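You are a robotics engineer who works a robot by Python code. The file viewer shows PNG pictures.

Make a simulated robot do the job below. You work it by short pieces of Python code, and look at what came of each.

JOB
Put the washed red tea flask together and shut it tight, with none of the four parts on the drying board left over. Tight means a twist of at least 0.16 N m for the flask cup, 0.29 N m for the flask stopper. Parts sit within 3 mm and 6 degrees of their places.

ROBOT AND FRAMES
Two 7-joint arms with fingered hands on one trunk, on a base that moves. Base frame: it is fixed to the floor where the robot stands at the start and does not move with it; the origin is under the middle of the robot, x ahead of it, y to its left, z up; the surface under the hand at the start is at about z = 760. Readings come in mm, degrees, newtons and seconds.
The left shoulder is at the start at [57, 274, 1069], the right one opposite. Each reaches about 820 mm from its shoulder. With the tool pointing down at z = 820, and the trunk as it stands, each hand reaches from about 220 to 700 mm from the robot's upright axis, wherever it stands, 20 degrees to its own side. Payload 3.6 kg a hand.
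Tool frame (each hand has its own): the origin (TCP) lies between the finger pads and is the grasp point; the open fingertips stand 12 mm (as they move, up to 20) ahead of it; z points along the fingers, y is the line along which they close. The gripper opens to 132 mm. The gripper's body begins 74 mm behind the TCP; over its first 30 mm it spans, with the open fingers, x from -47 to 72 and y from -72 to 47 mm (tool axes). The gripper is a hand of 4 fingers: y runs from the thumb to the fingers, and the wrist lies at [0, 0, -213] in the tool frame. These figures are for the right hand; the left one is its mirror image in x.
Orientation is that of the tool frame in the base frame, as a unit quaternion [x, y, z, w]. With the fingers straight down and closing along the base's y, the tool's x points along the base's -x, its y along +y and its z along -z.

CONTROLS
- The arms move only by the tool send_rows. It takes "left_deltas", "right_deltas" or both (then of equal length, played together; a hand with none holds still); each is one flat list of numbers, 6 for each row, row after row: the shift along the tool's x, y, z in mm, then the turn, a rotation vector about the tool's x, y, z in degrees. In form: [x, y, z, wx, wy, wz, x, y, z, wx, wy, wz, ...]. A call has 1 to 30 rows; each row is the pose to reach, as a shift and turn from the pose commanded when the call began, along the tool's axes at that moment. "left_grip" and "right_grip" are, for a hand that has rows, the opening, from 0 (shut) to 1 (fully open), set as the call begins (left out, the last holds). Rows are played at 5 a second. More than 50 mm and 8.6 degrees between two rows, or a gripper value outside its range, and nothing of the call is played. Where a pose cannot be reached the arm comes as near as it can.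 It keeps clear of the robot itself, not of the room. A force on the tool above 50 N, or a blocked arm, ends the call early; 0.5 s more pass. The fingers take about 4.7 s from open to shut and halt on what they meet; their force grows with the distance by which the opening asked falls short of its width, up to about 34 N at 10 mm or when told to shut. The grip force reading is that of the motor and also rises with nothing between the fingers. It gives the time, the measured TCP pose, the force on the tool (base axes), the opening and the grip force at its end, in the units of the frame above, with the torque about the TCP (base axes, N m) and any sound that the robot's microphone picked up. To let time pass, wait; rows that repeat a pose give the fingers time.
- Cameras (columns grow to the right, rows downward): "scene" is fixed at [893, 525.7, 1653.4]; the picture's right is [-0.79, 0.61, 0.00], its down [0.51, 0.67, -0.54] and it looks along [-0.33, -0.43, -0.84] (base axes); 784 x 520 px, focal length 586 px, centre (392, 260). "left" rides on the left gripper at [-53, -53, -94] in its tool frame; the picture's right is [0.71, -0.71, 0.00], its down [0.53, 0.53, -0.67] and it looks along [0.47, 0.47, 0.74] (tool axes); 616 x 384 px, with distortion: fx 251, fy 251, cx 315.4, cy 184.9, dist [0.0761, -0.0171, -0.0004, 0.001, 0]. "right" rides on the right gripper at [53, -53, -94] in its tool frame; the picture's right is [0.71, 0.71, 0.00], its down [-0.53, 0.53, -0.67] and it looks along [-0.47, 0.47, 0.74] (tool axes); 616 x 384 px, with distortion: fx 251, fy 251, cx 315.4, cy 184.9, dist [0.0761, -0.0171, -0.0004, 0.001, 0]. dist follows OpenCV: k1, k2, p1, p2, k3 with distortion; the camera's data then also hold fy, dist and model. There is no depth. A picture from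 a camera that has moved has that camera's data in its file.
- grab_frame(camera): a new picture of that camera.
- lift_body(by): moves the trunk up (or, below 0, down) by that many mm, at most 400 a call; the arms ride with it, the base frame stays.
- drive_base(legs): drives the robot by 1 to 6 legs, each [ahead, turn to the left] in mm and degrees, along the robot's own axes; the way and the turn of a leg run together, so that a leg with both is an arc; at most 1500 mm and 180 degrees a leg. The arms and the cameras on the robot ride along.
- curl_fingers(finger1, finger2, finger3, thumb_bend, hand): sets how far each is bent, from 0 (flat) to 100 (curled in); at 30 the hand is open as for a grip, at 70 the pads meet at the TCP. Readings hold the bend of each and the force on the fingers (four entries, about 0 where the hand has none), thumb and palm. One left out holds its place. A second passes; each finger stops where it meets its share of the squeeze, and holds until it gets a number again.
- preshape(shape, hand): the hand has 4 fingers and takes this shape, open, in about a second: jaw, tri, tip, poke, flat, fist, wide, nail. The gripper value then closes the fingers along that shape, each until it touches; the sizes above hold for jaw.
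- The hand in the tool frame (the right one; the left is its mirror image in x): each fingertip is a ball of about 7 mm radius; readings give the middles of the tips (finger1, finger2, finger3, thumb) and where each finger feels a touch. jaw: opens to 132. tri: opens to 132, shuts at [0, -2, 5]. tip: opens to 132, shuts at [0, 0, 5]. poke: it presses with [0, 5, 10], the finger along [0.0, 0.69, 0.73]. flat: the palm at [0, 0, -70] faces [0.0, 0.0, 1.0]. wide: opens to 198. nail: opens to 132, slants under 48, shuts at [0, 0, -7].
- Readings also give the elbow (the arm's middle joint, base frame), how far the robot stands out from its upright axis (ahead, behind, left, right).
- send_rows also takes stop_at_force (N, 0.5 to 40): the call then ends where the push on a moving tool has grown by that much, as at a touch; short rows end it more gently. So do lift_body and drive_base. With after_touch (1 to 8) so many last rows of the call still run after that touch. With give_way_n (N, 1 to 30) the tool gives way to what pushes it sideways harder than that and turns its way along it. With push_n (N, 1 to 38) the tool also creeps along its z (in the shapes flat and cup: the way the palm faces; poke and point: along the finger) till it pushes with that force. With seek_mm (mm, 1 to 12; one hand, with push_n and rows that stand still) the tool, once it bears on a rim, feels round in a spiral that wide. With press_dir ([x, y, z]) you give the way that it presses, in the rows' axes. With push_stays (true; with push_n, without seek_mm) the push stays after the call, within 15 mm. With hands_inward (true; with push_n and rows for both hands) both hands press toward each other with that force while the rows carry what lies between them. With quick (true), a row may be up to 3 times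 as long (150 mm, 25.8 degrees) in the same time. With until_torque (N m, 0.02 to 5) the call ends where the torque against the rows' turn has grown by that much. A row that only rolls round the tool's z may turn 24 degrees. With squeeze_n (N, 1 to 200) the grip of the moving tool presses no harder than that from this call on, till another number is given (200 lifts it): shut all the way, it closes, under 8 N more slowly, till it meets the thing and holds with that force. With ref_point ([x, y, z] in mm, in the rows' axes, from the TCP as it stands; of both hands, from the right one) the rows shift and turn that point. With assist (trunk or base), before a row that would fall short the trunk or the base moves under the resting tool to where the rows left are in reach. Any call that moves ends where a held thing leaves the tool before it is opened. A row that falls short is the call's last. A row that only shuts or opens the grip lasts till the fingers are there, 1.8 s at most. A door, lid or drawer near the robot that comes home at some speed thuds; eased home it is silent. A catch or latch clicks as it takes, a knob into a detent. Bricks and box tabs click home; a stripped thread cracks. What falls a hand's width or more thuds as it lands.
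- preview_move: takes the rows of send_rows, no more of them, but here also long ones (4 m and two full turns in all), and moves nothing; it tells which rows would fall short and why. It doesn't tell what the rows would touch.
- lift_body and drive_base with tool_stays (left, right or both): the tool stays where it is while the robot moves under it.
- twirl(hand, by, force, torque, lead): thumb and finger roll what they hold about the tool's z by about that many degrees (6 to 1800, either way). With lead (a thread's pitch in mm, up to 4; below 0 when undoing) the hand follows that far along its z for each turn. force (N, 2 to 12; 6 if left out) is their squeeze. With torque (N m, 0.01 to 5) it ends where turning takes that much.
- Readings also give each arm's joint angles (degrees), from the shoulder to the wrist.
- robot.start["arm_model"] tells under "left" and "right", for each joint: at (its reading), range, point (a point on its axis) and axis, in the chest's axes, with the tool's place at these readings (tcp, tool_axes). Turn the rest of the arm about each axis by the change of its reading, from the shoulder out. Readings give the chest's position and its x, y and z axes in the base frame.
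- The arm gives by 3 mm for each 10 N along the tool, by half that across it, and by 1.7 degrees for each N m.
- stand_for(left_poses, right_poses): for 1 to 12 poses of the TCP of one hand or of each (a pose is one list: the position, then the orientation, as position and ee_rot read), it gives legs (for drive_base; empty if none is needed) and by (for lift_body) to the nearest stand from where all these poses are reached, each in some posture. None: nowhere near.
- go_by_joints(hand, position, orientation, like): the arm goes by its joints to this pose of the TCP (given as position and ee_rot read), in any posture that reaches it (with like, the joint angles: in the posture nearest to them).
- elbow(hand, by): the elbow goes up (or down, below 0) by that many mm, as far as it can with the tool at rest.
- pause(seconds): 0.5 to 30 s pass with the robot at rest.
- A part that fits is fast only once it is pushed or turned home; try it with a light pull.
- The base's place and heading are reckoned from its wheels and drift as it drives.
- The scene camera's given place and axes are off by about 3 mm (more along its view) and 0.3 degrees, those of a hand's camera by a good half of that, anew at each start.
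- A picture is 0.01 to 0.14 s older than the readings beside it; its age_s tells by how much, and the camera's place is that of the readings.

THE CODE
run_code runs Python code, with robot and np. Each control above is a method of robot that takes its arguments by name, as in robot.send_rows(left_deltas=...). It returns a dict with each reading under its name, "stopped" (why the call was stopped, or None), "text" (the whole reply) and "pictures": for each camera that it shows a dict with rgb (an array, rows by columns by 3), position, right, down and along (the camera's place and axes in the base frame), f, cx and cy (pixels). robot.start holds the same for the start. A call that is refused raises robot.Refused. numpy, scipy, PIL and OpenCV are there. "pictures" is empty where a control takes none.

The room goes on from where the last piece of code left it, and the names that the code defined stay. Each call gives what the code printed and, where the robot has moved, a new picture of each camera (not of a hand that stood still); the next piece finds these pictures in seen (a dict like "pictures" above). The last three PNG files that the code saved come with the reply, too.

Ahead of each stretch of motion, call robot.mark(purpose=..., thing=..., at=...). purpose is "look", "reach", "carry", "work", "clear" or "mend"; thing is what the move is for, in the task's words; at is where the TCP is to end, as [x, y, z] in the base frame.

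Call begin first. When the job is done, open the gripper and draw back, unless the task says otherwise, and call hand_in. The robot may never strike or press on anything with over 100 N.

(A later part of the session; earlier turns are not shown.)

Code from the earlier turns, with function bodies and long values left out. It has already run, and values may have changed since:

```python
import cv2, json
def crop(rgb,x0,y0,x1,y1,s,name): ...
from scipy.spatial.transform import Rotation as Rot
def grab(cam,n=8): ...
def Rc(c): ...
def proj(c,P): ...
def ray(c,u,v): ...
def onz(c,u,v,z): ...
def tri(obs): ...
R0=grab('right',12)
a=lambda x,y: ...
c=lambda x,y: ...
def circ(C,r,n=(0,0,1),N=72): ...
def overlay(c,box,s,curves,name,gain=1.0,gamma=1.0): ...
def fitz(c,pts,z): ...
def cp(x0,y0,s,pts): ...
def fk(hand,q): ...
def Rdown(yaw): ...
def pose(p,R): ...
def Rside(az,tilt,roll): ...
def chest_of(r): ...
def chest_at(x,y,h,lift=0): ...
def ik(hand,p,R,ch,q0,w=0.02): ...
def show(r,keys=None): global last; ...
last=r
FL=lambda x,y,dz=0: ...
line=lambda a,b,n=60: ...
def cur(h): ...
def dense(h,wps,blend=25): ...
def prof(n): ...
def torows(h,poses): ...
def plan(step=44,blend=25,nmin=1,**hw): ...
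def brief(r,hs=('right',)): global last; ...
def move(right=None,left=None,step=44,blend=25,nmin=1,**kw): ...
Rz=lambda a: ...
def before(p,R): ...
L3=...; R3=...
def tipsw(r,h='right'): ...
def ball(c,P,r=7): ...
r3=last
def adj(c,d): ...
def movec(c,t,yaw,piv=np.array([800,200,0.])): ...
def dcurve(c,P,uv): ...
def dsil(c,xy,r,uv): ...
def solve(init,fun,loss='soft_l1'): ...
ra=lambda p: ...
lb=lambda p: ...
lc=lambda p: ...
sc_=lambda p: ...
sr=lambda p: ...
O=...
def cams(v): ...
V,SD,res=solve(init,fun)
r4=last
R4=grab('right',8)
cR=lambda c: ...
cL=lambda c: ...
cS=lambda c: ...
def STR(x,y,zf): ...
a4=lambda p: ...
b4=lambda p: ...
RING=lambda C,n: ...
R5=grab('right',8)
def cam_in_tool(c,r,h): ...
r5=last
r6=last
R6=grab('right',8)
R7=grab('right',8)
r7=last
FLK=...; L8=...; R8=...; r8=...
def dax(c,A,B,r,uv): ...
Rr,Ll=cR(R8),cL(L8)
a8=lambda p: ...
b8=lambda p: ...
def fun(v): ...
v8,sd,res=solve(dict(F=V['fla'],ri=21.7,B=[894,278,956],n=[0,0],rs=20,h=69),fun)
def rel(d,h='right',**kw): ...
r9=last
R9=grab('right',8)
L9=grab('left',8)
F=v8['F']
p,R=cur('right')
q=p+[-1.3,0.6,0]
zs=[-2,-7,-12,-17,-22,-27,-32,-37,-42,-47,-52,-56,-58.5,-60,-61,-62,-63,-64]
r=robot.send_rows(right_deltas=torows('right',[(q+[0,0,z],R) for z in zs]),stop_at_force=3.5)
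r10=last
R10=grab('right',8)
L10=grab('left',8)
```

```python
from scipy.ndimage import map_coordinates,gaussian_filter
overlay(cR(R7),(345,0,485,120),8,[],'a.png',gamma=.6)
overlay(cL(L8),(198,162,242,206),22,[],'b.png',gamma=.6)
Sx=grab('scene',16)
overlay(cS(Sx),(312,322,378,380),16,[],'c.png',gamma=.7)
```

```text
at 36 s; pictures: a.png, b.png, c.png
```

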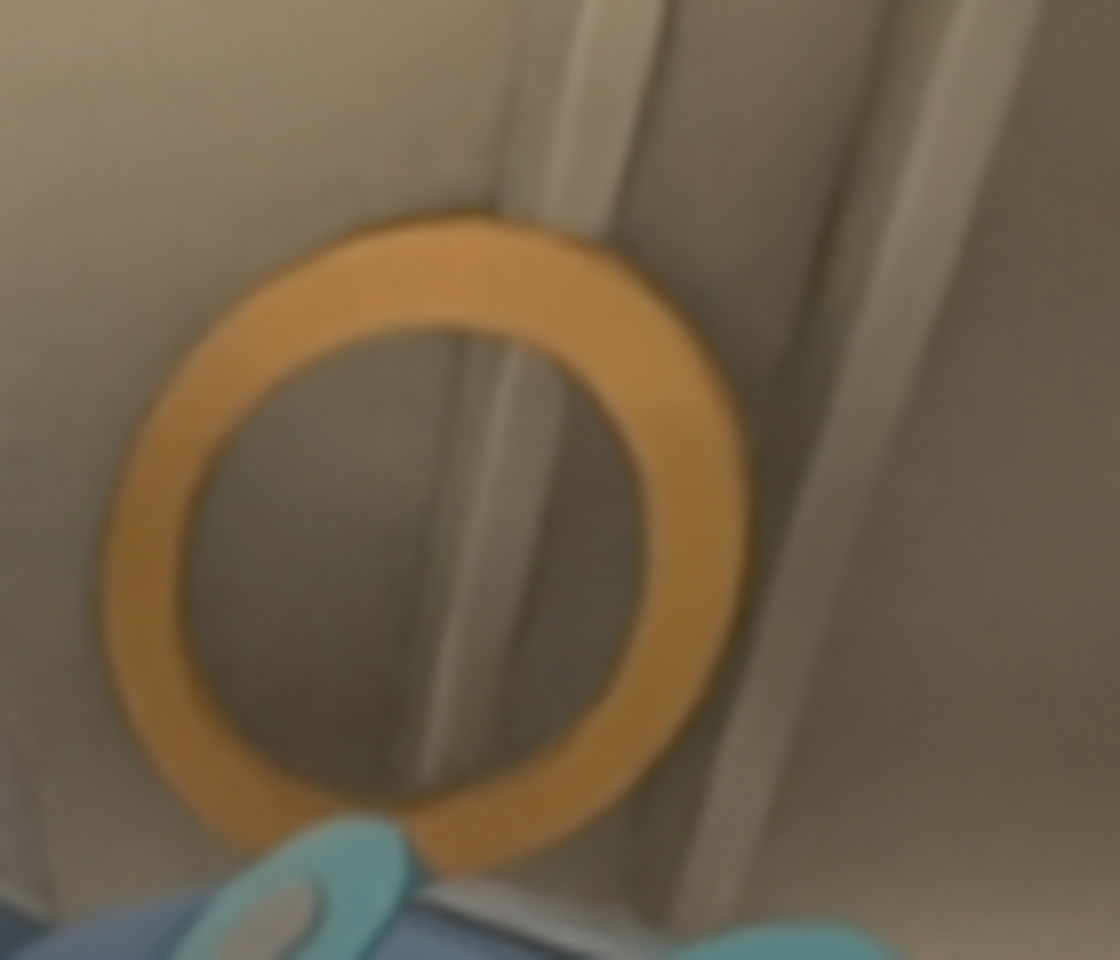

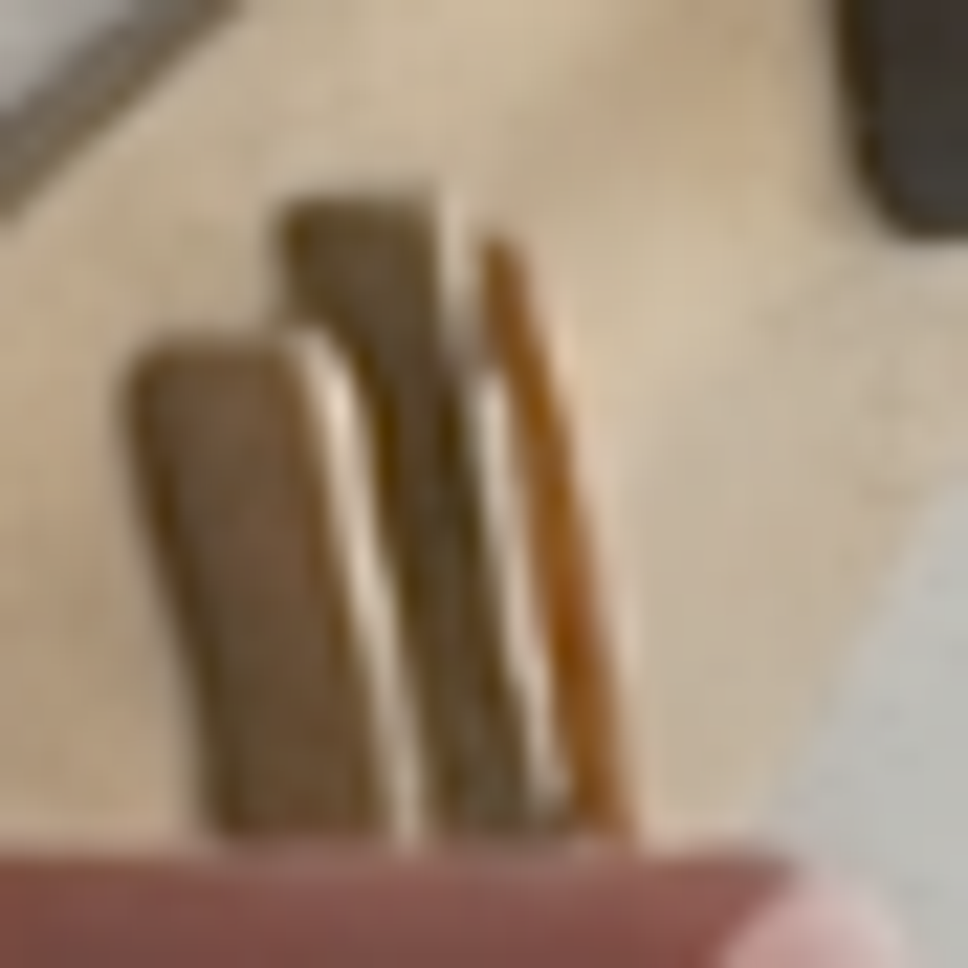

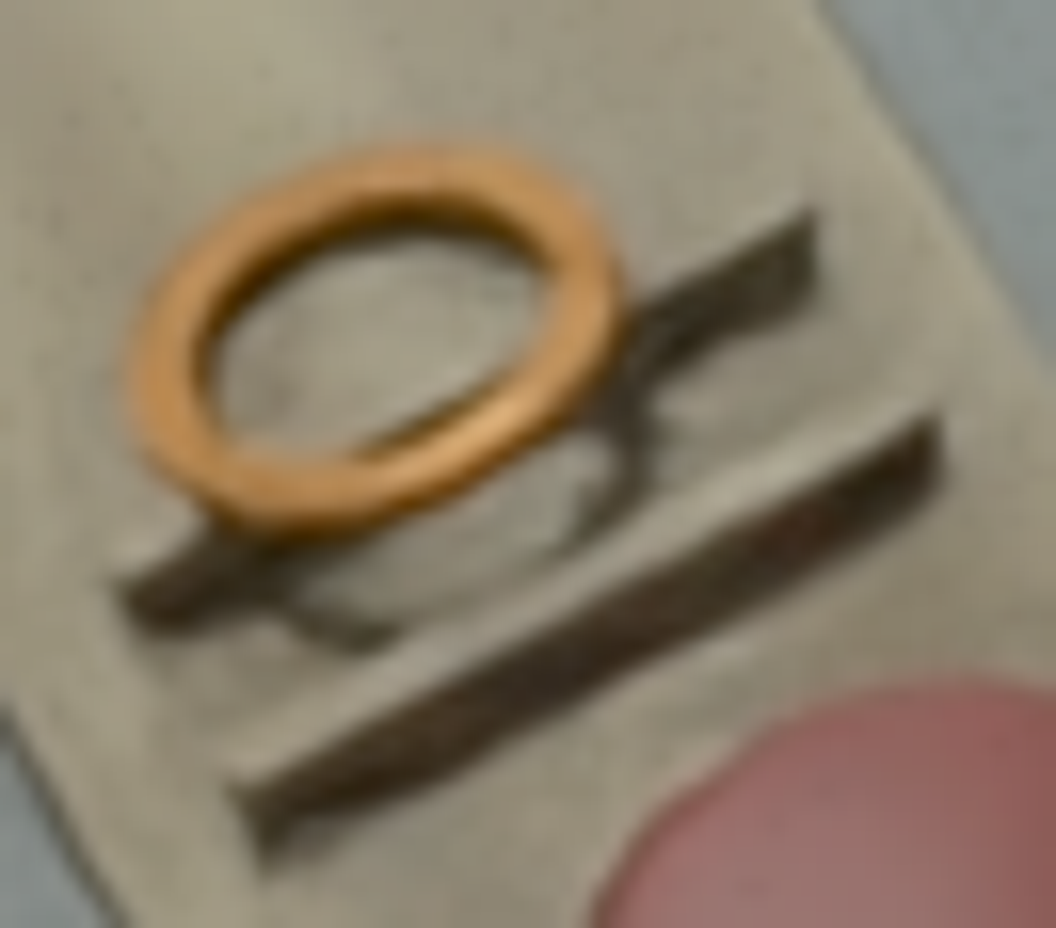

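```python
a7=lambda p:cp(345,0,8,p);b7=lambda p:cp(198,162,22,p);c7=lambda p:cp(312,322,16,p)
Ll,Ss=cL(L8),cS(Sx)
def fun(v):
    R_7=adj(cR(R7),[*v['d7'],0,0,0]);R_3=cR(R3)
    e=np.array([np.cos(np.radians(v['th'])),np.sin(np.radians(v['th'])),0]);m=np.array([-e[1],e[0],0]);A=v['A'];o=[v['d7']/1.*.5]
    P=lambda a,b,h=0:A-a*e+b*m-[0,0,h]
    o+=[proj(Ss,[P(0,0),P(v['L'],0),P(0,v['g']),P(v['L'],v['g'])])-c7([(112,585),(815,208),(228,792),(940,410)])]
    o+=[proj(Ll,[P(0,0),P(0,0,v['H']),P(0,v['g']),P(0,v['g'],v['H'])])-b7([(437,192),(272,195),(297,338),(118,342)])]
    for b,pp in((-v['w'],[(583,0),(418,780)]),(0,[(668,0),(492,750)]),(v['g']-v['w'],[(962,0),(668,920)]),(v['g'],[(1048,0),(735,920)])): o+=[dcurve(R_7,line(P(-20,b),P(100,b)),a7(pp))]
    for b,pp in((-v['w'],[(1280,30),(1197,470)]),(0,[(1322,30),(1237,470)])): o+=[dcurve(R_3,line(P(-20,b),P(100,b)),ra(pp))]
    n=np.array([*v['n'],1]);n/=np.linalg.norm(n);C=v['C']
    ro=circ(C,v['ro'],n);ri=circ(C,v['ri'],n);rb=circ(C-n*v['t'],v['ro'],n)
    o+=[dcurve(R_7,ro,a7([(480,219),(600,255),(700,360),(748,520),(715,690),(630,790),(520,860),(210,830),(130,720),(103,580),(135,440),(230,320),(350,243)])),
        dcurve(R_7,ri,a7([(450,325),(550,358),(620,440),(647,540),(620,670),(560,745),(470,792),(300,780),(215,700),(181,580),(215,455),(320,358)])),
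        dcurve(R_3,ro,O['ro_R']),dcurve(R_3,ri,O['ri_R']),
        dcurve(Ss,ro,c7([(440,141),(550,180),(620,280),(300,180),(190,265),(130,380)])),dcurve(Ss,ri,c7([(420,192),(510,220),(552,285),(505,372),(400,438),(300,460),(215,425),(192,355),(240,275),(320,220)])),
        dcurve(Ss,rb,c7([(320,548),(450,510),(560,430)]))]
    q=proj(Ll,np.r_[ro,rb]);H=q[cv2.convexHull(q.astype(np.float32),returnPoints=False)[:,0]];H=np.r_[H,H[:1]]
    for uv in b7([(490,228),(478,300),(528,500),(560,700),(540,300),(585,500),(620,700)]):
        a_=H[:-1];d=H[1:]-a_;w=np.array(uv)-a_;t=np.clip((w*d).sum(1)/((d*d).sum(1)+1e-12),0,1);o+=[[np.linalg.norm(w-t[:,None]*d,axis=1).min()]]
    return o
vr,sd,res=solve(dict(d7=[0,0,0],th=-7,A=[715,170,781],L=80,g=22,H=12,w=5,n=V['rn'],C=V['ring'],ro=26,ri=19,t=3),fun)
for k in vr: print(k,np.round(vr[k],3),np.round(sd[k]*.4,2))
print(np.sqrt(np.mean(res.fun**2)),'tilt',np.degrees(np.arctan(np.linalg.norm(vr['n']))),'az',np.degrees(np.arctan2(-vr['n'][1],-vr['n'][0])))
```

```text
d7 [-0.5  0.9  0.1] [0.21 0.29 0.53]
th -7.612 0.15
A [721.41 172.63 780.55] [0.3  0.2  0.33]
L 80.319 0.55
g 26.14 0.19
H 12.446 0.59
w 6.012 0.17
n [-0.05 -0.46] [0.01 0.01]
C [684.89 166.38 782.03] [0.13 0.11 0.26]
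ro 25.801 0.11
ri 18.759 0.09
t 3.124 0.43
0.37562956394588315 tilt 24.78997708034351 az 84.21882043905907
at 36 s; pictures: none, as the robot has not moved
```

```python
p,R=cur('right')
robot.mark(purpose='clear',thing='tea strainer',at=[float(p[0]-12),float(p[1]-6),990])
r=robot.send_rows(right_deltas=torows('right',[(p+d,R) for d in np.array([[0,0,1],[0,0,1.5],[0,0,4],[0,0,14],[-4,-2,24],[-12,-6,30]])]),right_grip=0.42);brief(r)
robot.mark(purpose='reach',thing='seal ring',at=[685,166,787])
r=robot.preshape(shape='tip',hand='right');brief(r);print(r['right_bend'])
L11=grab('left',8);R11=grab('right',8);r11=last
overlay(cL(L11),(265,10,375,115),9,FLK(F)+[circ(F+[0,0,10],17.7)],'b.png',gamma=.7)
overlay(cR(R11),(215,30,415,210),5,FLK(F)+[circ(F+[0,0,10],16.3)],'a.png',gamma=.8)
```

```text
t 37.2 stopped: None {"right joints allow a turn about the tool's z of": [200.0, -150.0]}
  right p [886.5, 266.3, 988.1] z [-0.002, 0.001, -1.0] yaw -54.0 F [-0.4, 0.2, 0.7] T [0.01, -0.01, 0.03] open 56.7 gf 0.0 ff [0.1, 0.0, 0.0, 0.0, 0.1, 0.0]
    tips [[34.1, -0.2, 4.8], [0.2, 34.4, 5.2], [-35.3, -0.5, 4.9], [-0.1, -33.9, 5.3]] q [101.9, 53.3, -72.2, 83.5, 104.6, -99.1, -23.0]
t 38.1 stopped: None {}
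  right p [886.6, 266.3, 987.9] z [0.0, 0.0, -1.0] yaw -54.1 F [-0.2, 0.6, -1.0] T [0.03, 0.0, 0.0] open 127.7 gf 0.0 ff [0.1, 0.0, 0.0, 0.1, 0.1, 0.1]
    tips [[90.0, 0.5, -4.1], [-0.3, 70.4, 6.8], [-91.1, 0.1, -5.0], [-0.5, -71.9, 5.1]] q [101.9, 53.2, -72.2, 83.4, 104.6, -99.1, -23.0]
[13.0, 31.0, 12.0, 32.0]
at 38 s; pictures: scene, right, b.png, a.png
```

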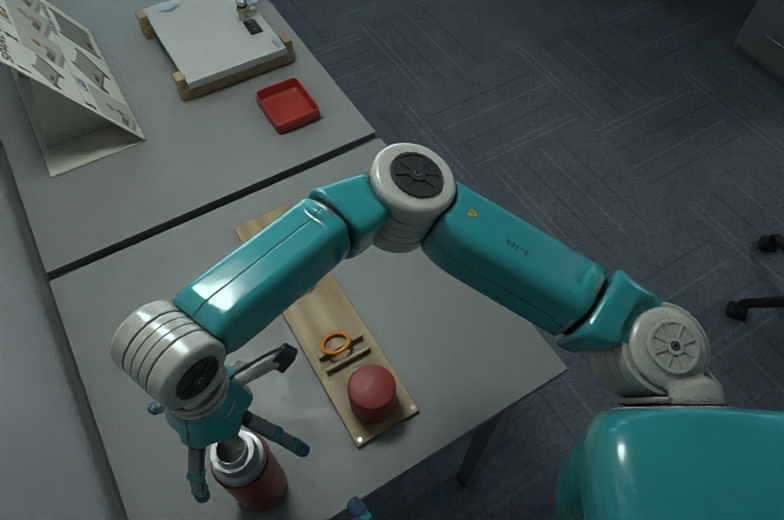

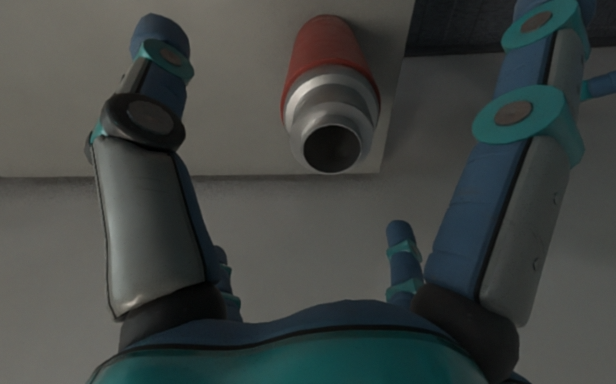

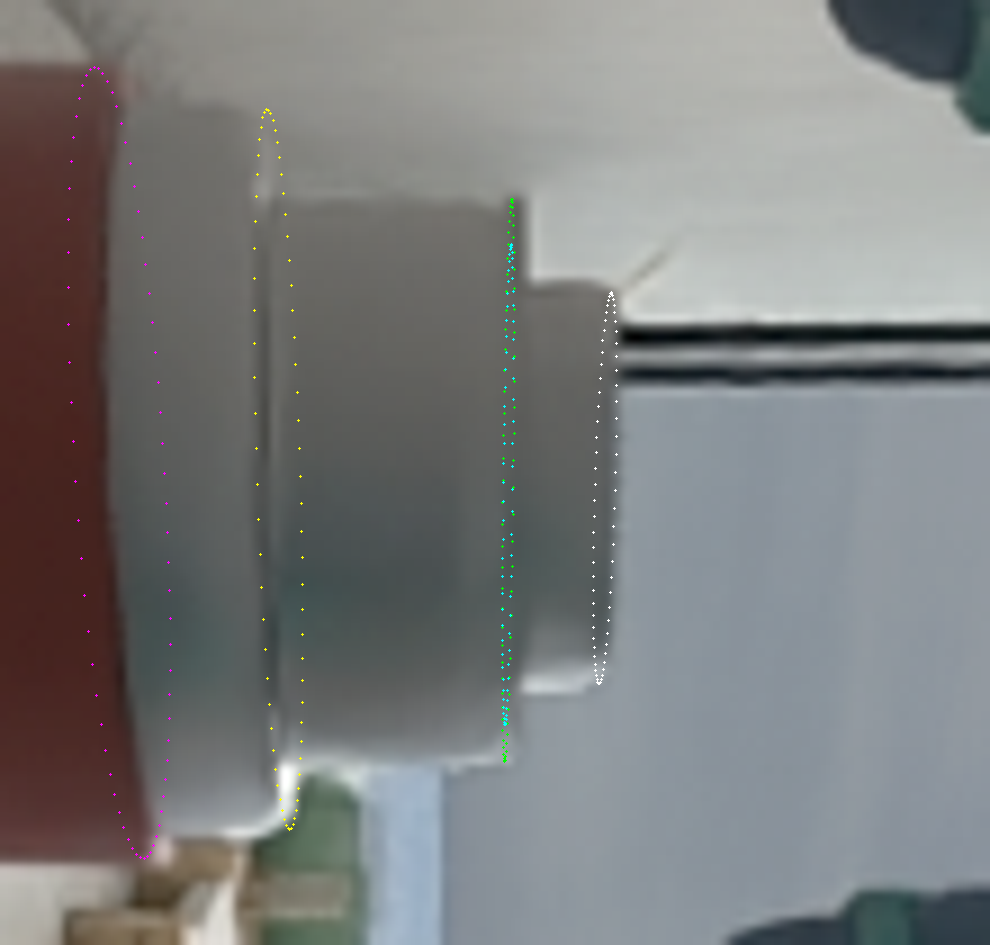

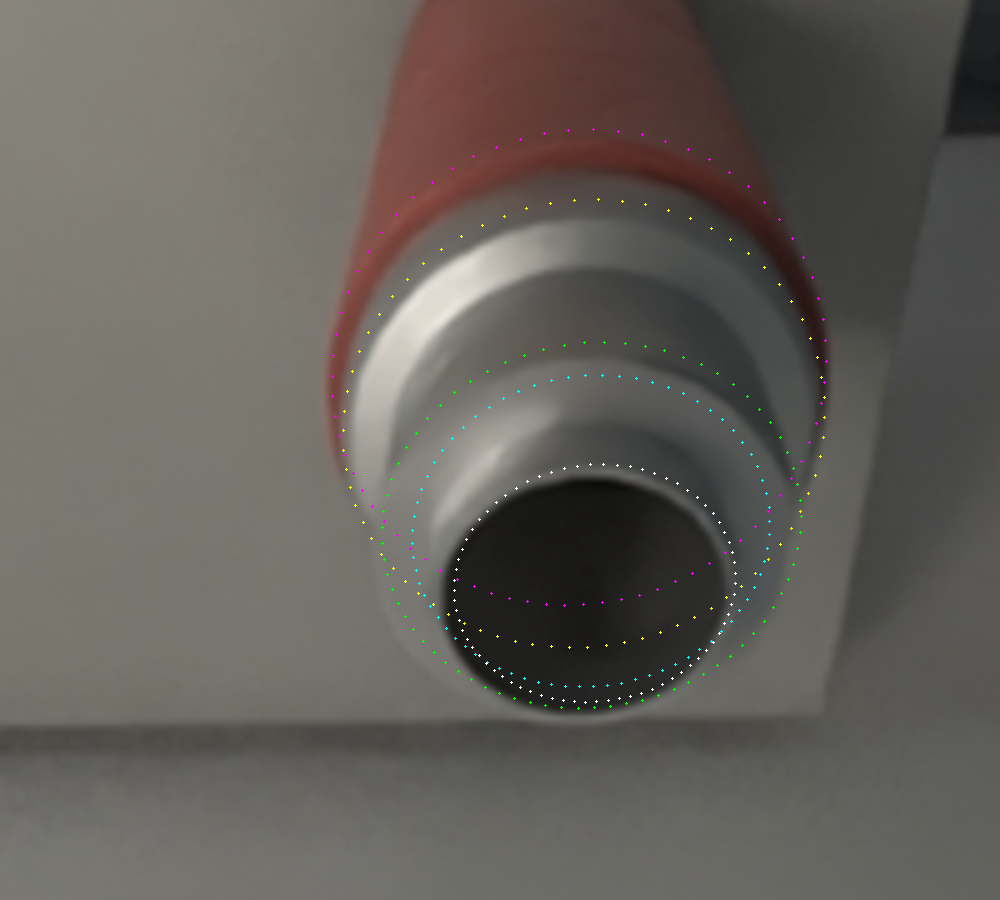

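```python
def ringgrasp(C,n2,phi=26,beta=15,delta=1.0,tz=5.):
    n=np.array([*n2,1.]);n/=np.linalg.norm(n);e=np.cross([0,0,1],n);e/=np.linalg.norm(e);s=np.cross(n,e)
    y=np.cos(np.radians(phi))*e-np.sin(np.radians(phi))*s
    z=min((Rot.from_rotvec(y*np.radians(b)).apply(-n) for b in(beta,-beta)),key=lambda v:v[2])
    return C-1.55*n+delta*n-tz*z,np.c_[np.cross(y,z),y,z]
G,RG=ringgrasp(vr['C'],vr['n']);print(G,RG)
T=np.array([[96,0,-10],[0,37,5],[-96,0,-10],[0,-37,5],[53,-53,-94]])@RG.T+G;print(T,np.linalg.norm(T[0,:2]-V['cup'][:2]))
W=[((815,225,985),Rot.from_matrix(Rdown(-75)).as_matrix()),(G+[5,0,110],RG),(G+[0,0,40],RG)]
t=robot.preview_move(**plan(right=W,blend=45))['text'];print(t)
if t.startswith('every'):
    r=move(right=W,blend=45,right_grip=0.47)
    r12=last;R12=grab('right',8);L12=grab('left',8);S12=grab('scene',8)
    n_=[*vr['n'],1]
    overlay(cR(R12),(215,30,415,210),5,RING(vr['C'],n_),'a.png',gamma=.7)
```

```text
[685.38 165.58 786.4 ] [[ 0.51  0.85 -0.09]
 [ 0.85 -0.49  0.2 ]
 [ 0.13 -0.18 -0.97]]
[[735.43 245.09 808.54]
 [716.52 148.6  774.73]
 [637.2   81.99 783.76]
 [653.31 184.6  788.33]
 [676.01 217.19 894.58]] 52.03018078586473
every row is in reach
right fingertips at the last pose, as now bent (base frame): [[732.0, 240.0, 842.0], [746.0, 132.0, 807.0], [640.0, 86.0, 819.0], [623.0, 201.0, 834.0]]
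t 41.2 stopped: None {"right joints allow a turn about the tool's z of": [150.0, -190.0]}
  right p [684.5, 166.0, 826.6] z [-0.087, 0.207, -0.975] yaw -119.2 F [0.6, 0.5, -1.2] T [0.0, -0.03, -0.03] open 61.0 gf 0.2 ff [0.0, 0.0, 0.0, 0.0, 0.0, 0.0]
    tips [[91.5, -0.2, -5.9], [0.4, 37.5, 4.7], [-90.0, 1.1, -3.7], [-0.1, -37.8, 6.7]] q [79.1, 82.4, -81.2, 96.8, 108.6, -83.9, 18.0]
at 41 s; pictures: scene, right, a.png
```

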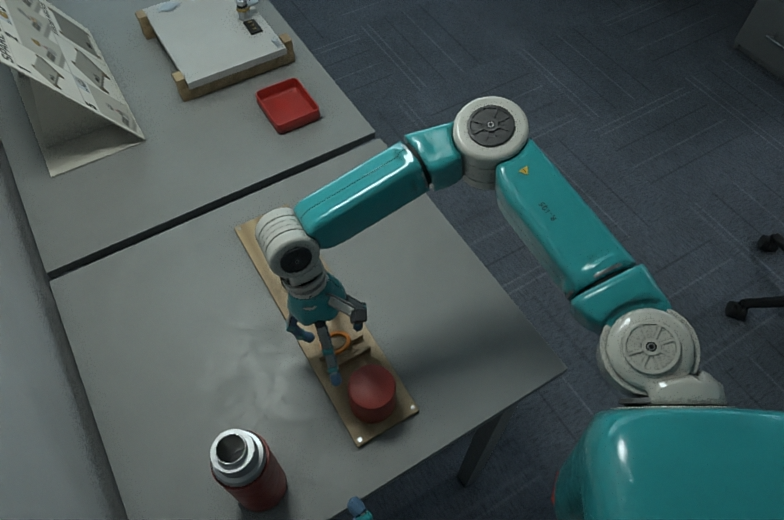

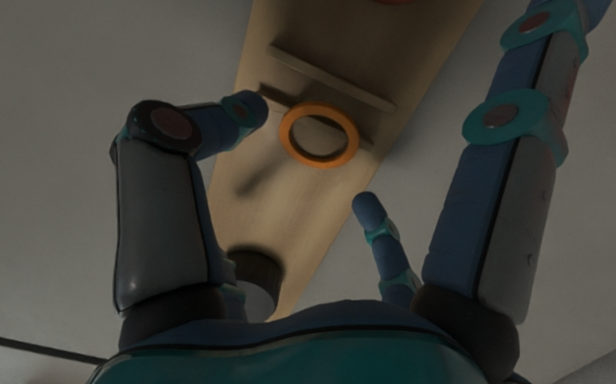

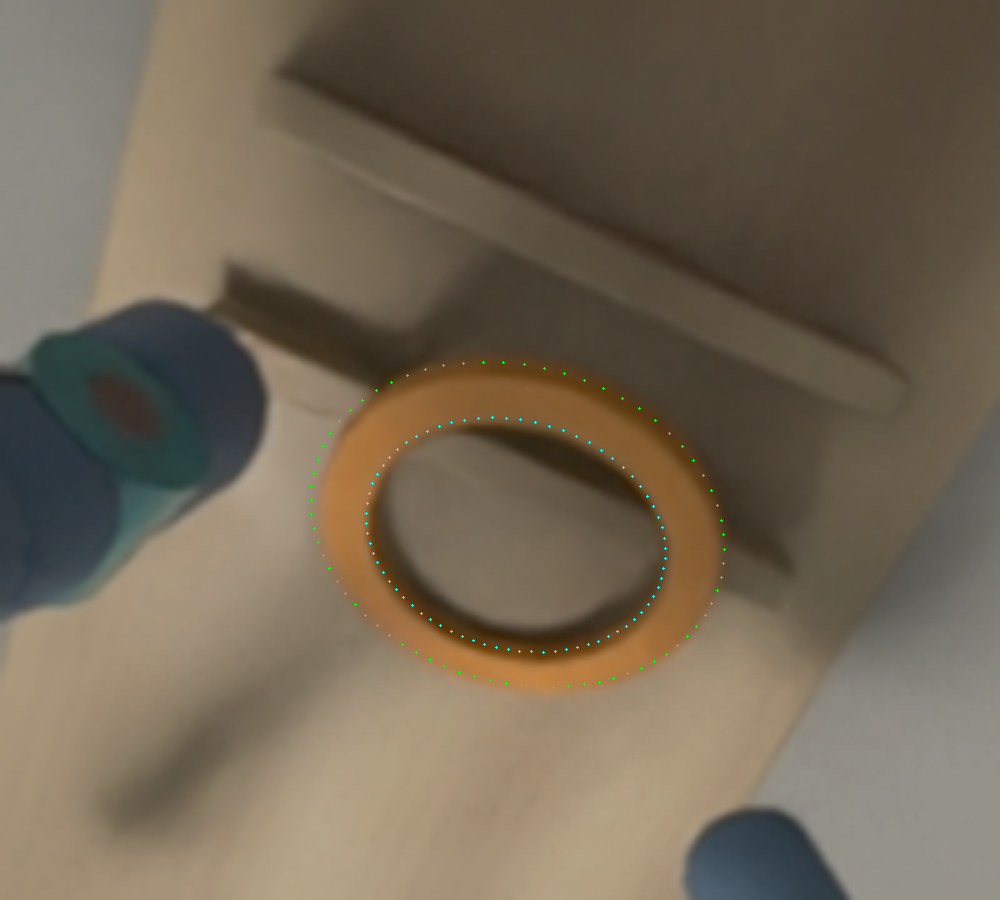

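```python
cs=[cam_in_tool(c_,r_,'right') for c_,r_ in((R0,robot.start),(R3,r3),(R4,r4),(R5,r5),(R6,r6),(R7,r7),(R8,r8),(R9,r9),(R10,r10),(R11,r11),(R12,r12))]
pc=np.mean([c_[0] for c_ in cs],0);Mc=Rot.from_matrix([c_[1] for c_ in cs]).mean().as_matrix();print(pc,np.std([c_[0] for c_ in cs],0))
def toolcam(c):
    o=dict(c);o['position']=pc.copy();o['right'],o['down'],o['along']=Mc;return adj(o,V['dR'])
v_,_,res=solve(dict(C=[0,0,4]),lambda v:[dcurve(toolcam(R8),circ(v['C'],16.3),a8([(520,529),(347,660),(695,660),(520,803),(400,565),(640,565),(400,765),(640,765)]))]);print('collar in tool',v_)
r=move(right=[(G+[0.5,-0.5,5.5],RG)],step=14)
r13=last;R13=grab('right',8);L13=grab('left',8)
overlay(cR(R13),(215,70,415,250),5,RING(vr['C'],n_),'a.png',gamma=.6)
overlay(cL(L13),(195,145,285,225),11,[ball(L13,t) for t in tipsw(last)],'b.png',gamma=.6)
```

```text
[ 52.56 -53.6  -93.89] [0.96 0.85 0.57]
collar in tool {'C': array([ 2.29, -0.7 ,  2.17])}
t 42.5 stopped: None {"right joints allow a turn about the tool's z of": [150.0, -190.0]}
  right p [687.1, 163.0, 792.3] z [-0.094, 0.2, -0.975] yaw -119.9 F [1.1, 0.1, 1.1] T [0.01, -0.02, 0.01] open 61.0 gf 0.0 ff [0.0, 0.0, 0.0, 0.1, 0.1, 0.1]
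    tips [[91.5, -0.2, -5.9], [0.4, 37.5, 4.7], [-90.0, 1.1, -3.7], [-0.1, -37.8, 6.7]] q [75.7, 79.9, -82.2, 95.1, 106.1, -80.4, 18.0]
at 42 s; pictures: scene, right, a.png, b.png
```

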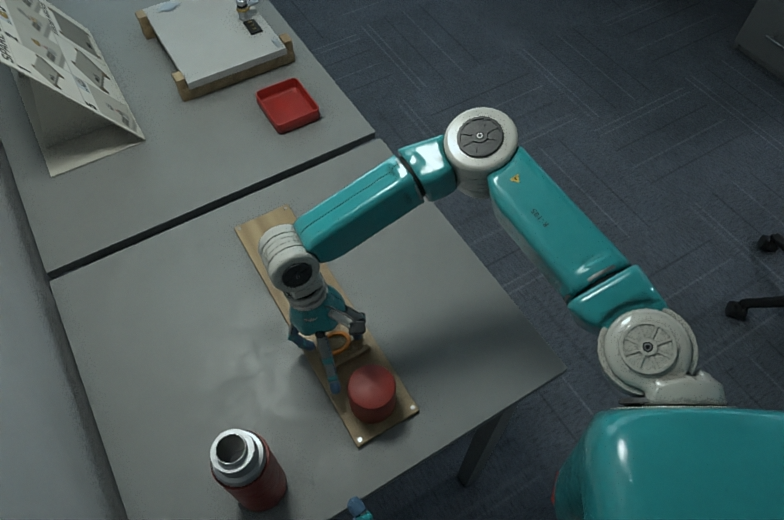

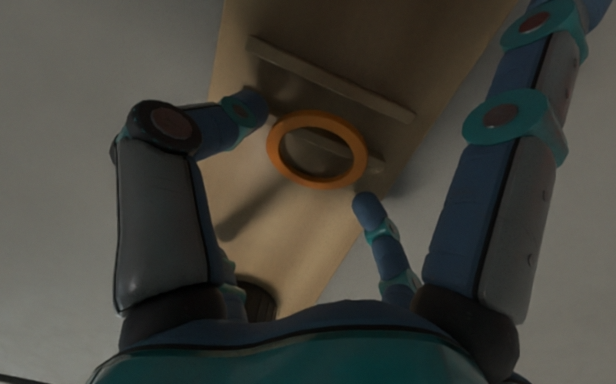

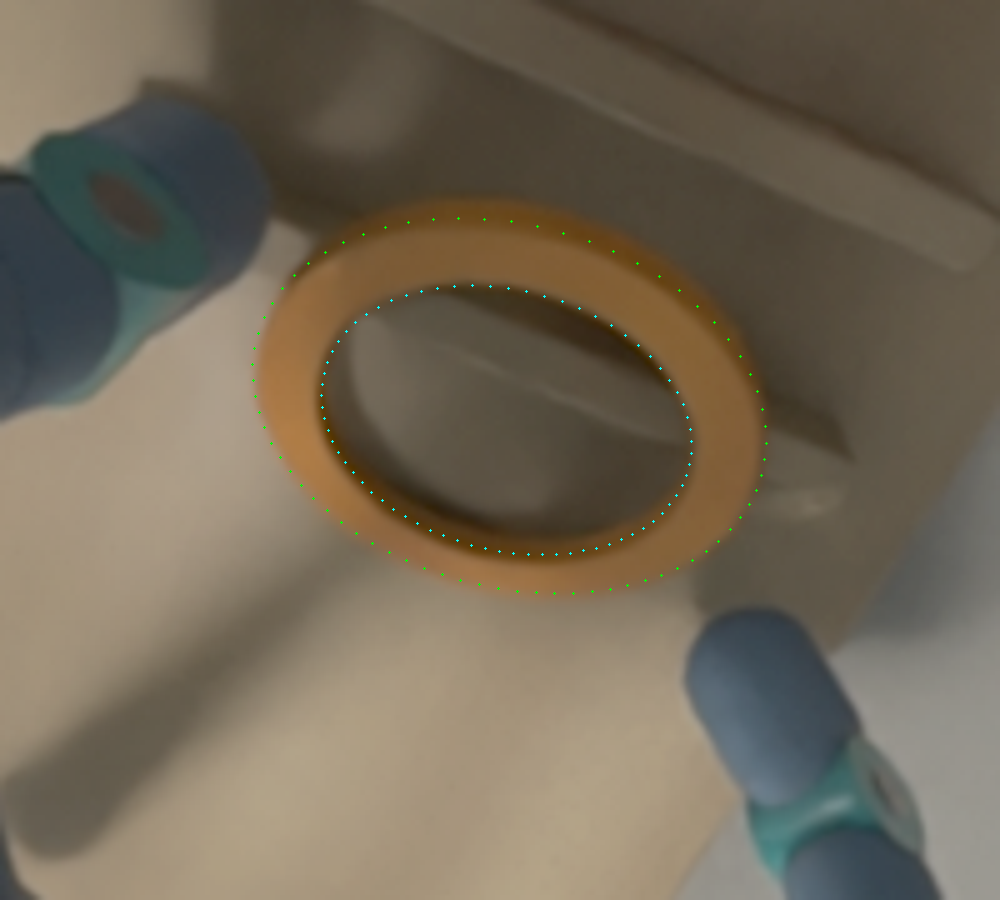

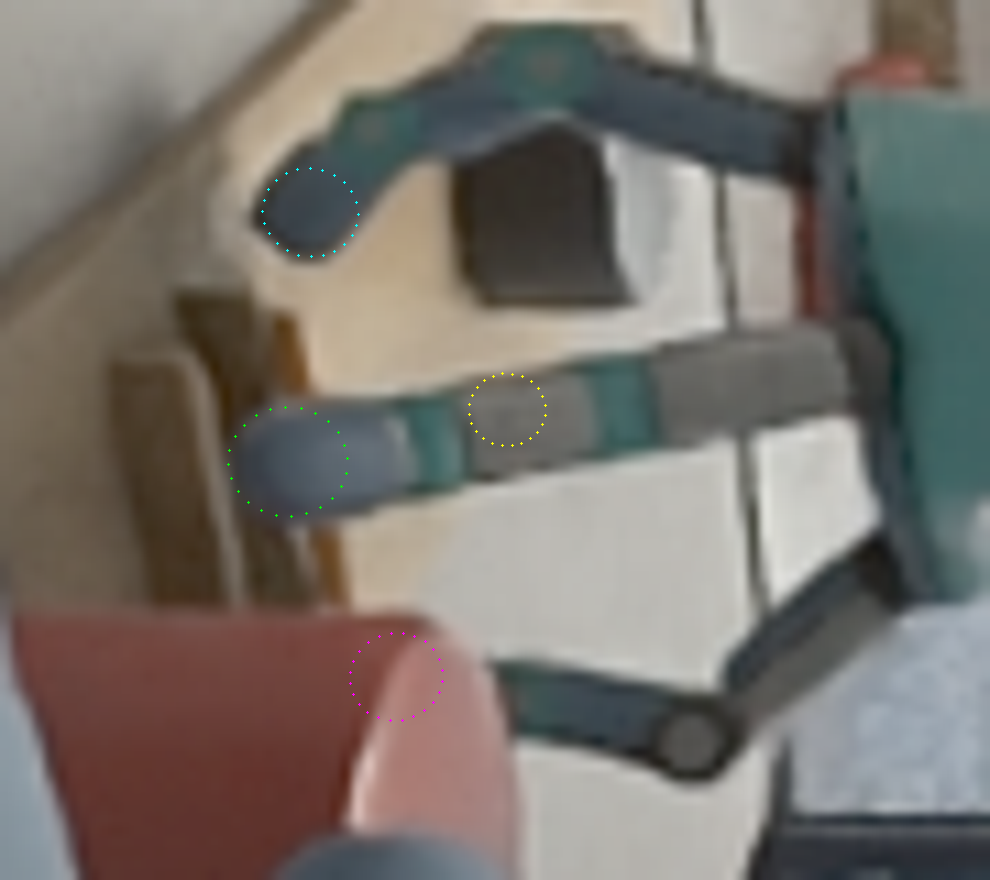

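```python
a13=lambda p:cp(215,70,5,p)
p,R=cur('right');tc=toolcam(R13);nt=R.T@(np.array(n_)/np.linalg.norm(n_))
ri13=a13([(470,285),(570,304),(650,355),(691,435),(660,515),(545,557),(430,533),(355,478),(322,400),(355,322)]);ro13=a13([(258,375),(290,470),(370,548),(460,587),(560,598),(680,570),(745,510),(765,440)])
v_,sd,res=solve(dict(C=R.T@(vr['C']-p),ri=18.8,ro=25.8),lambda v:[dcurve(tc,circ(v['C'],v['ri'],nt),ri13),dcurve(tc,circ(v['C'],v['ro'],nt),ro13),[(R@v['C']+p)[2]-782.0]])
print(v_,res.fun.round(1),'from readings',R.T@(vr['C']-p),'wanted',RG.T@(vr['C']-G),cam_in_tool(R13,last,'right')[0])
print('shift world',R@(v_['C']-[0.8,0,0]-RG.T@(vr['C']-G)))
overlay(tc,(215,70,415,250),5,[ball(tc,t) for t in ([0,37.5,5],[0,-37.5,5])]+RING(v_['C'],nt),'a.png',gamma=.6)
```

```text
{'C': array([ 0.13, -0.79, 10.73]), 'ri': np.float64(18.94517415797201), 'ro': np.float64(25.750870775325993)} [ 0.5  0.4  0.2 -0.4 -0.6 -0.1  0.1 -0.1 -0.4  0.3 -0.9 -0.3  0.9  1.2
  0.7  0.4 -0.3 -0.2  0. ] from readings [ 0.45 -1.66 10.9 ] wanted [-0.14 -0.    4.47] [ 52.91 -54.42 -95.  ]
shift world [-1.53  1.19 -6.02]
at 42 s; pictures: a.png
```

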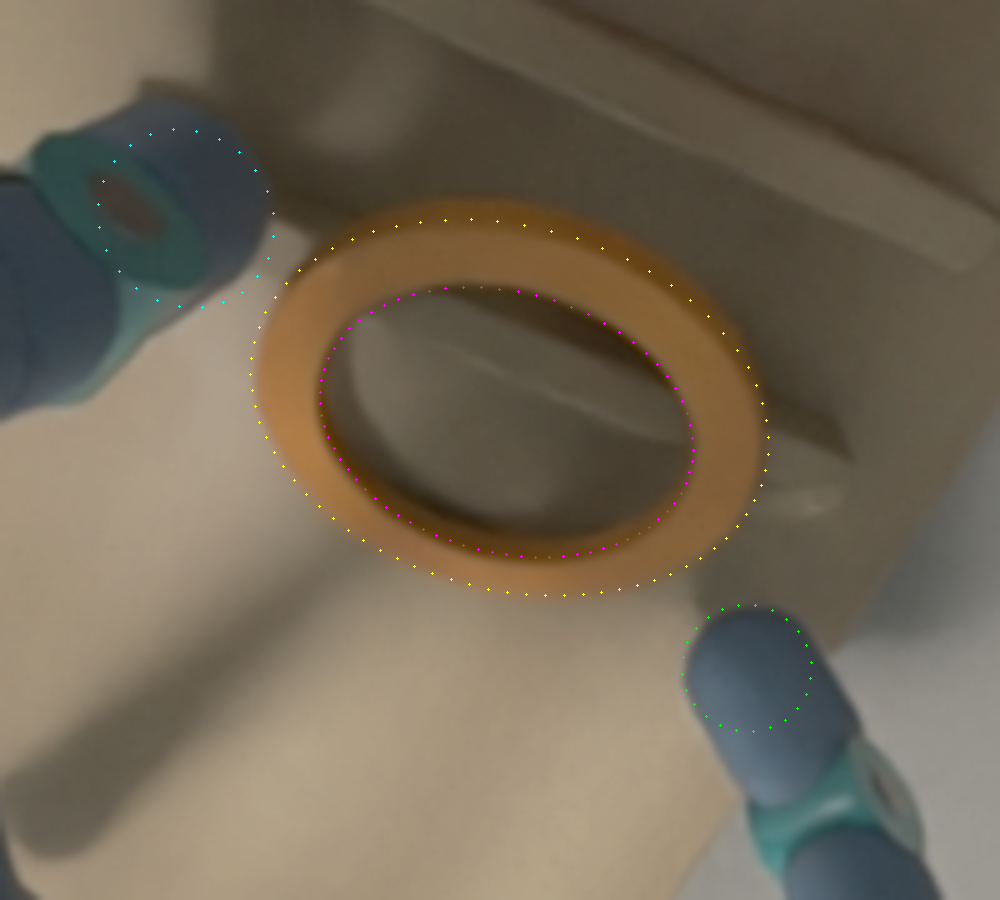

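```python
p,R=cur('right');q=p+[-1.4,1.3,0]
r=robot.send_rows(right_deltas=torows('right',[(q+[0,0,z],R) for z in(-2.5,-4.2,-5.2,-6,-6.6,-7.1)]),stop_at_force=2.5);brief(r)
r14=last;R14=grab('right',8);L14=grab('left',8);tc=toolcam(R14)
overlay(tc,(215,70,415,250),5,RING(RG.T@(vr['C']-G)+[.6,0,0],nt),'a.png',gamma=.6)
overlay(cL(L14),(195,145,285,225),11,[ball(L14,t) for t in tipsw(last)],'b.png',gamma=.6)
```

```text
t 44.0 stopped: stopped in row 5 (right hand): the force on the tool changed by as much as was asked; the commanded pose now lies on the row's line, as far along as the tool got {'right_touch': [None, [-4.3, 36.8, 13.3], None, None], "right joints allow a turn about the tool's z of": [150.0, -190.0], 'stopped in row 5 (right hand)': "the force on the tool changed by as much as was asked; the commanded pose now lies on the row's line, as far along as the tool got"}
  right p [684.4, 164.7, 788.3] z [-0.094, 0.2, -0.975] yaw -119.9 F [0.2, 0.6, 2.1] T [-0.07, -0.05, 0.0] open 60.4 gf 0.1 ff [0.0, 2.4, 0.1, 0.0, 0.0, 0.0]
    tips [[91.5, -0.2, -5.9], [0.4, 37.5, 4.7], [-90.0, 1.1, -3.7], [-0.1, -37.8, 6.7]] q [75.2, 80.0, -82.2, 95.4, 105.8, -79.8, 18.2]
at 44 s; pictures: scene, right, a.png, b.png
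```

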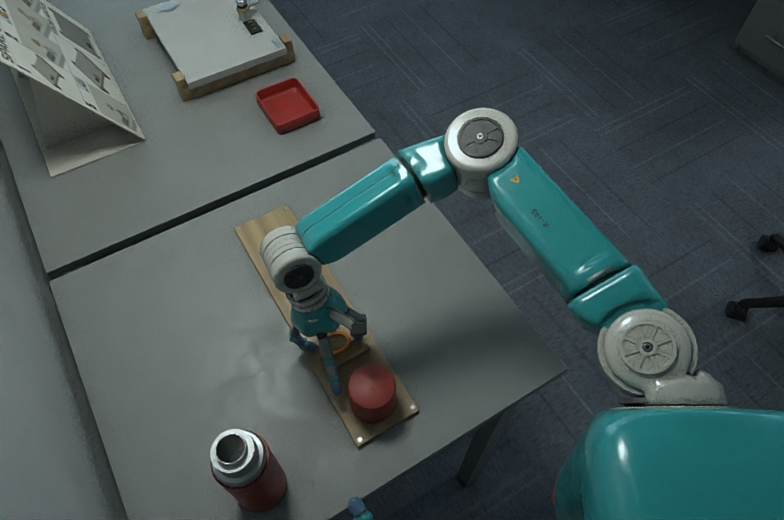

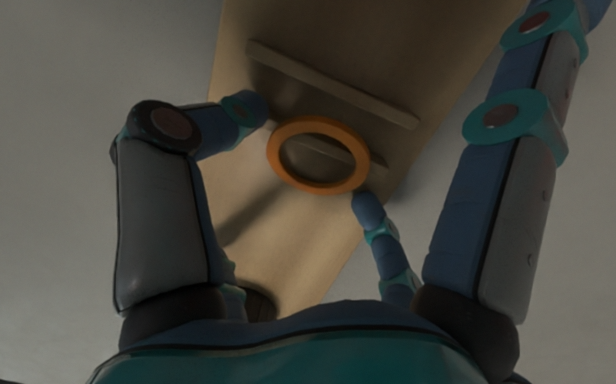

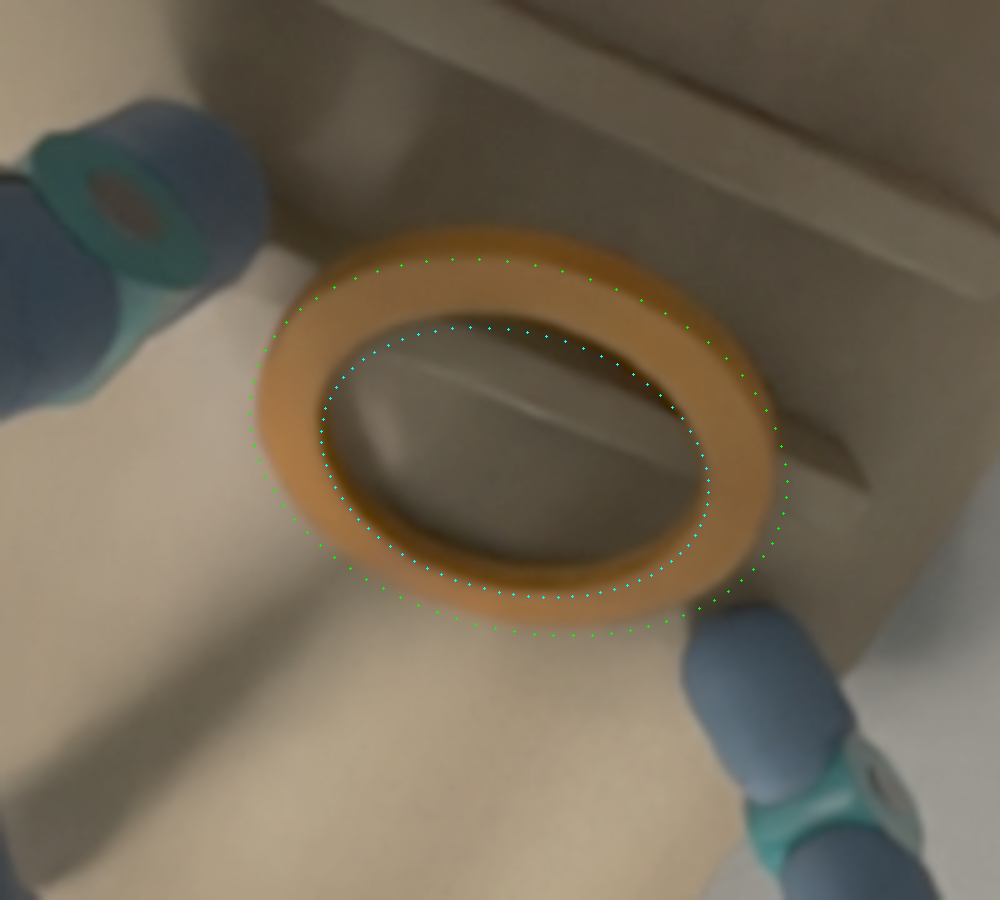

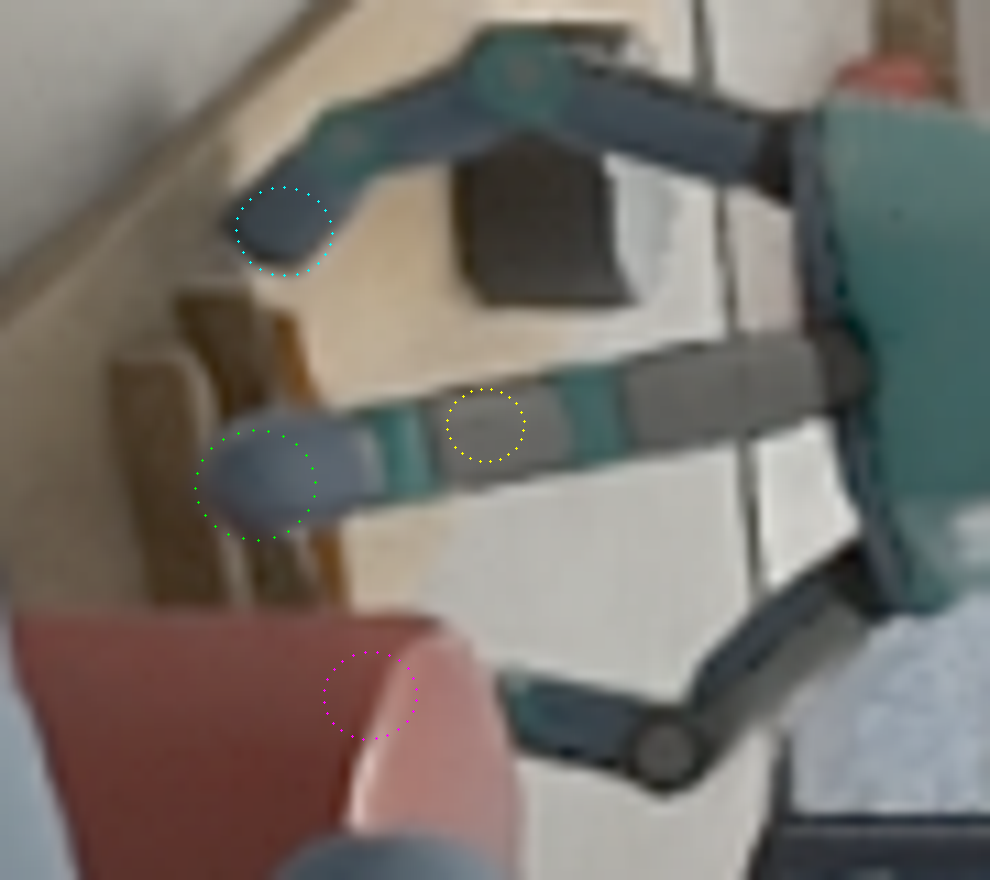

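```python
p,R=cur('right')
r=robot.send_rows(right_deltas=torows('right',[(p+[0,0,z],R) for z in(0,-.3,-.5,-.5,-.5)]),right_grip=0,squeeze_n=5);brief(r)
r15=last;R15=grab('right',8);L15=grab('left',8);tc=toolcam(R15)
overlay(tc,(215,70,415,250),5,RING(RG.T@(vr['C']-G)+[.6,0,0],nt),'a.png',gamma=.6)
overlay(cL(L15),(195,145,285,225),11,[],'b.png',gamma=.6)
```

```text
t 46.5 stopped: None {'left_mean force': [0.03, -0.09, -0.08], 'right_mean force': [-0.25, -0.18, 1.07], 'right_touch': [None, [0.5, 26.1, 4.9], None, [-1.7, -26.8, 8.1]], "right joints allow a turn about the tool's z of": [150.0, -190.0]}
  right p [685.6, 165.0, 786.8] z [-0.095, 0.202, -0.975] yaw -119.8 F [0.2, -0.1, 3.1] T [0.04, 0.1, -0.01] open 47.1 gf 4.9 ff [0.0, 5.0, 0.1, 0.1, 7.8, 0.1]
    tips [[83.0, 0.0, 1.4], [-0.3, 30.3, 5.1], [-86.3, 0.6, -0.9], [0.4, -30.3, 5.4]] q [75.1, 79.7, -82.2, 95.1, 105.8, -79.9, 18.0]
at 47 s; pictures: scene, right, a.png, b.png
```

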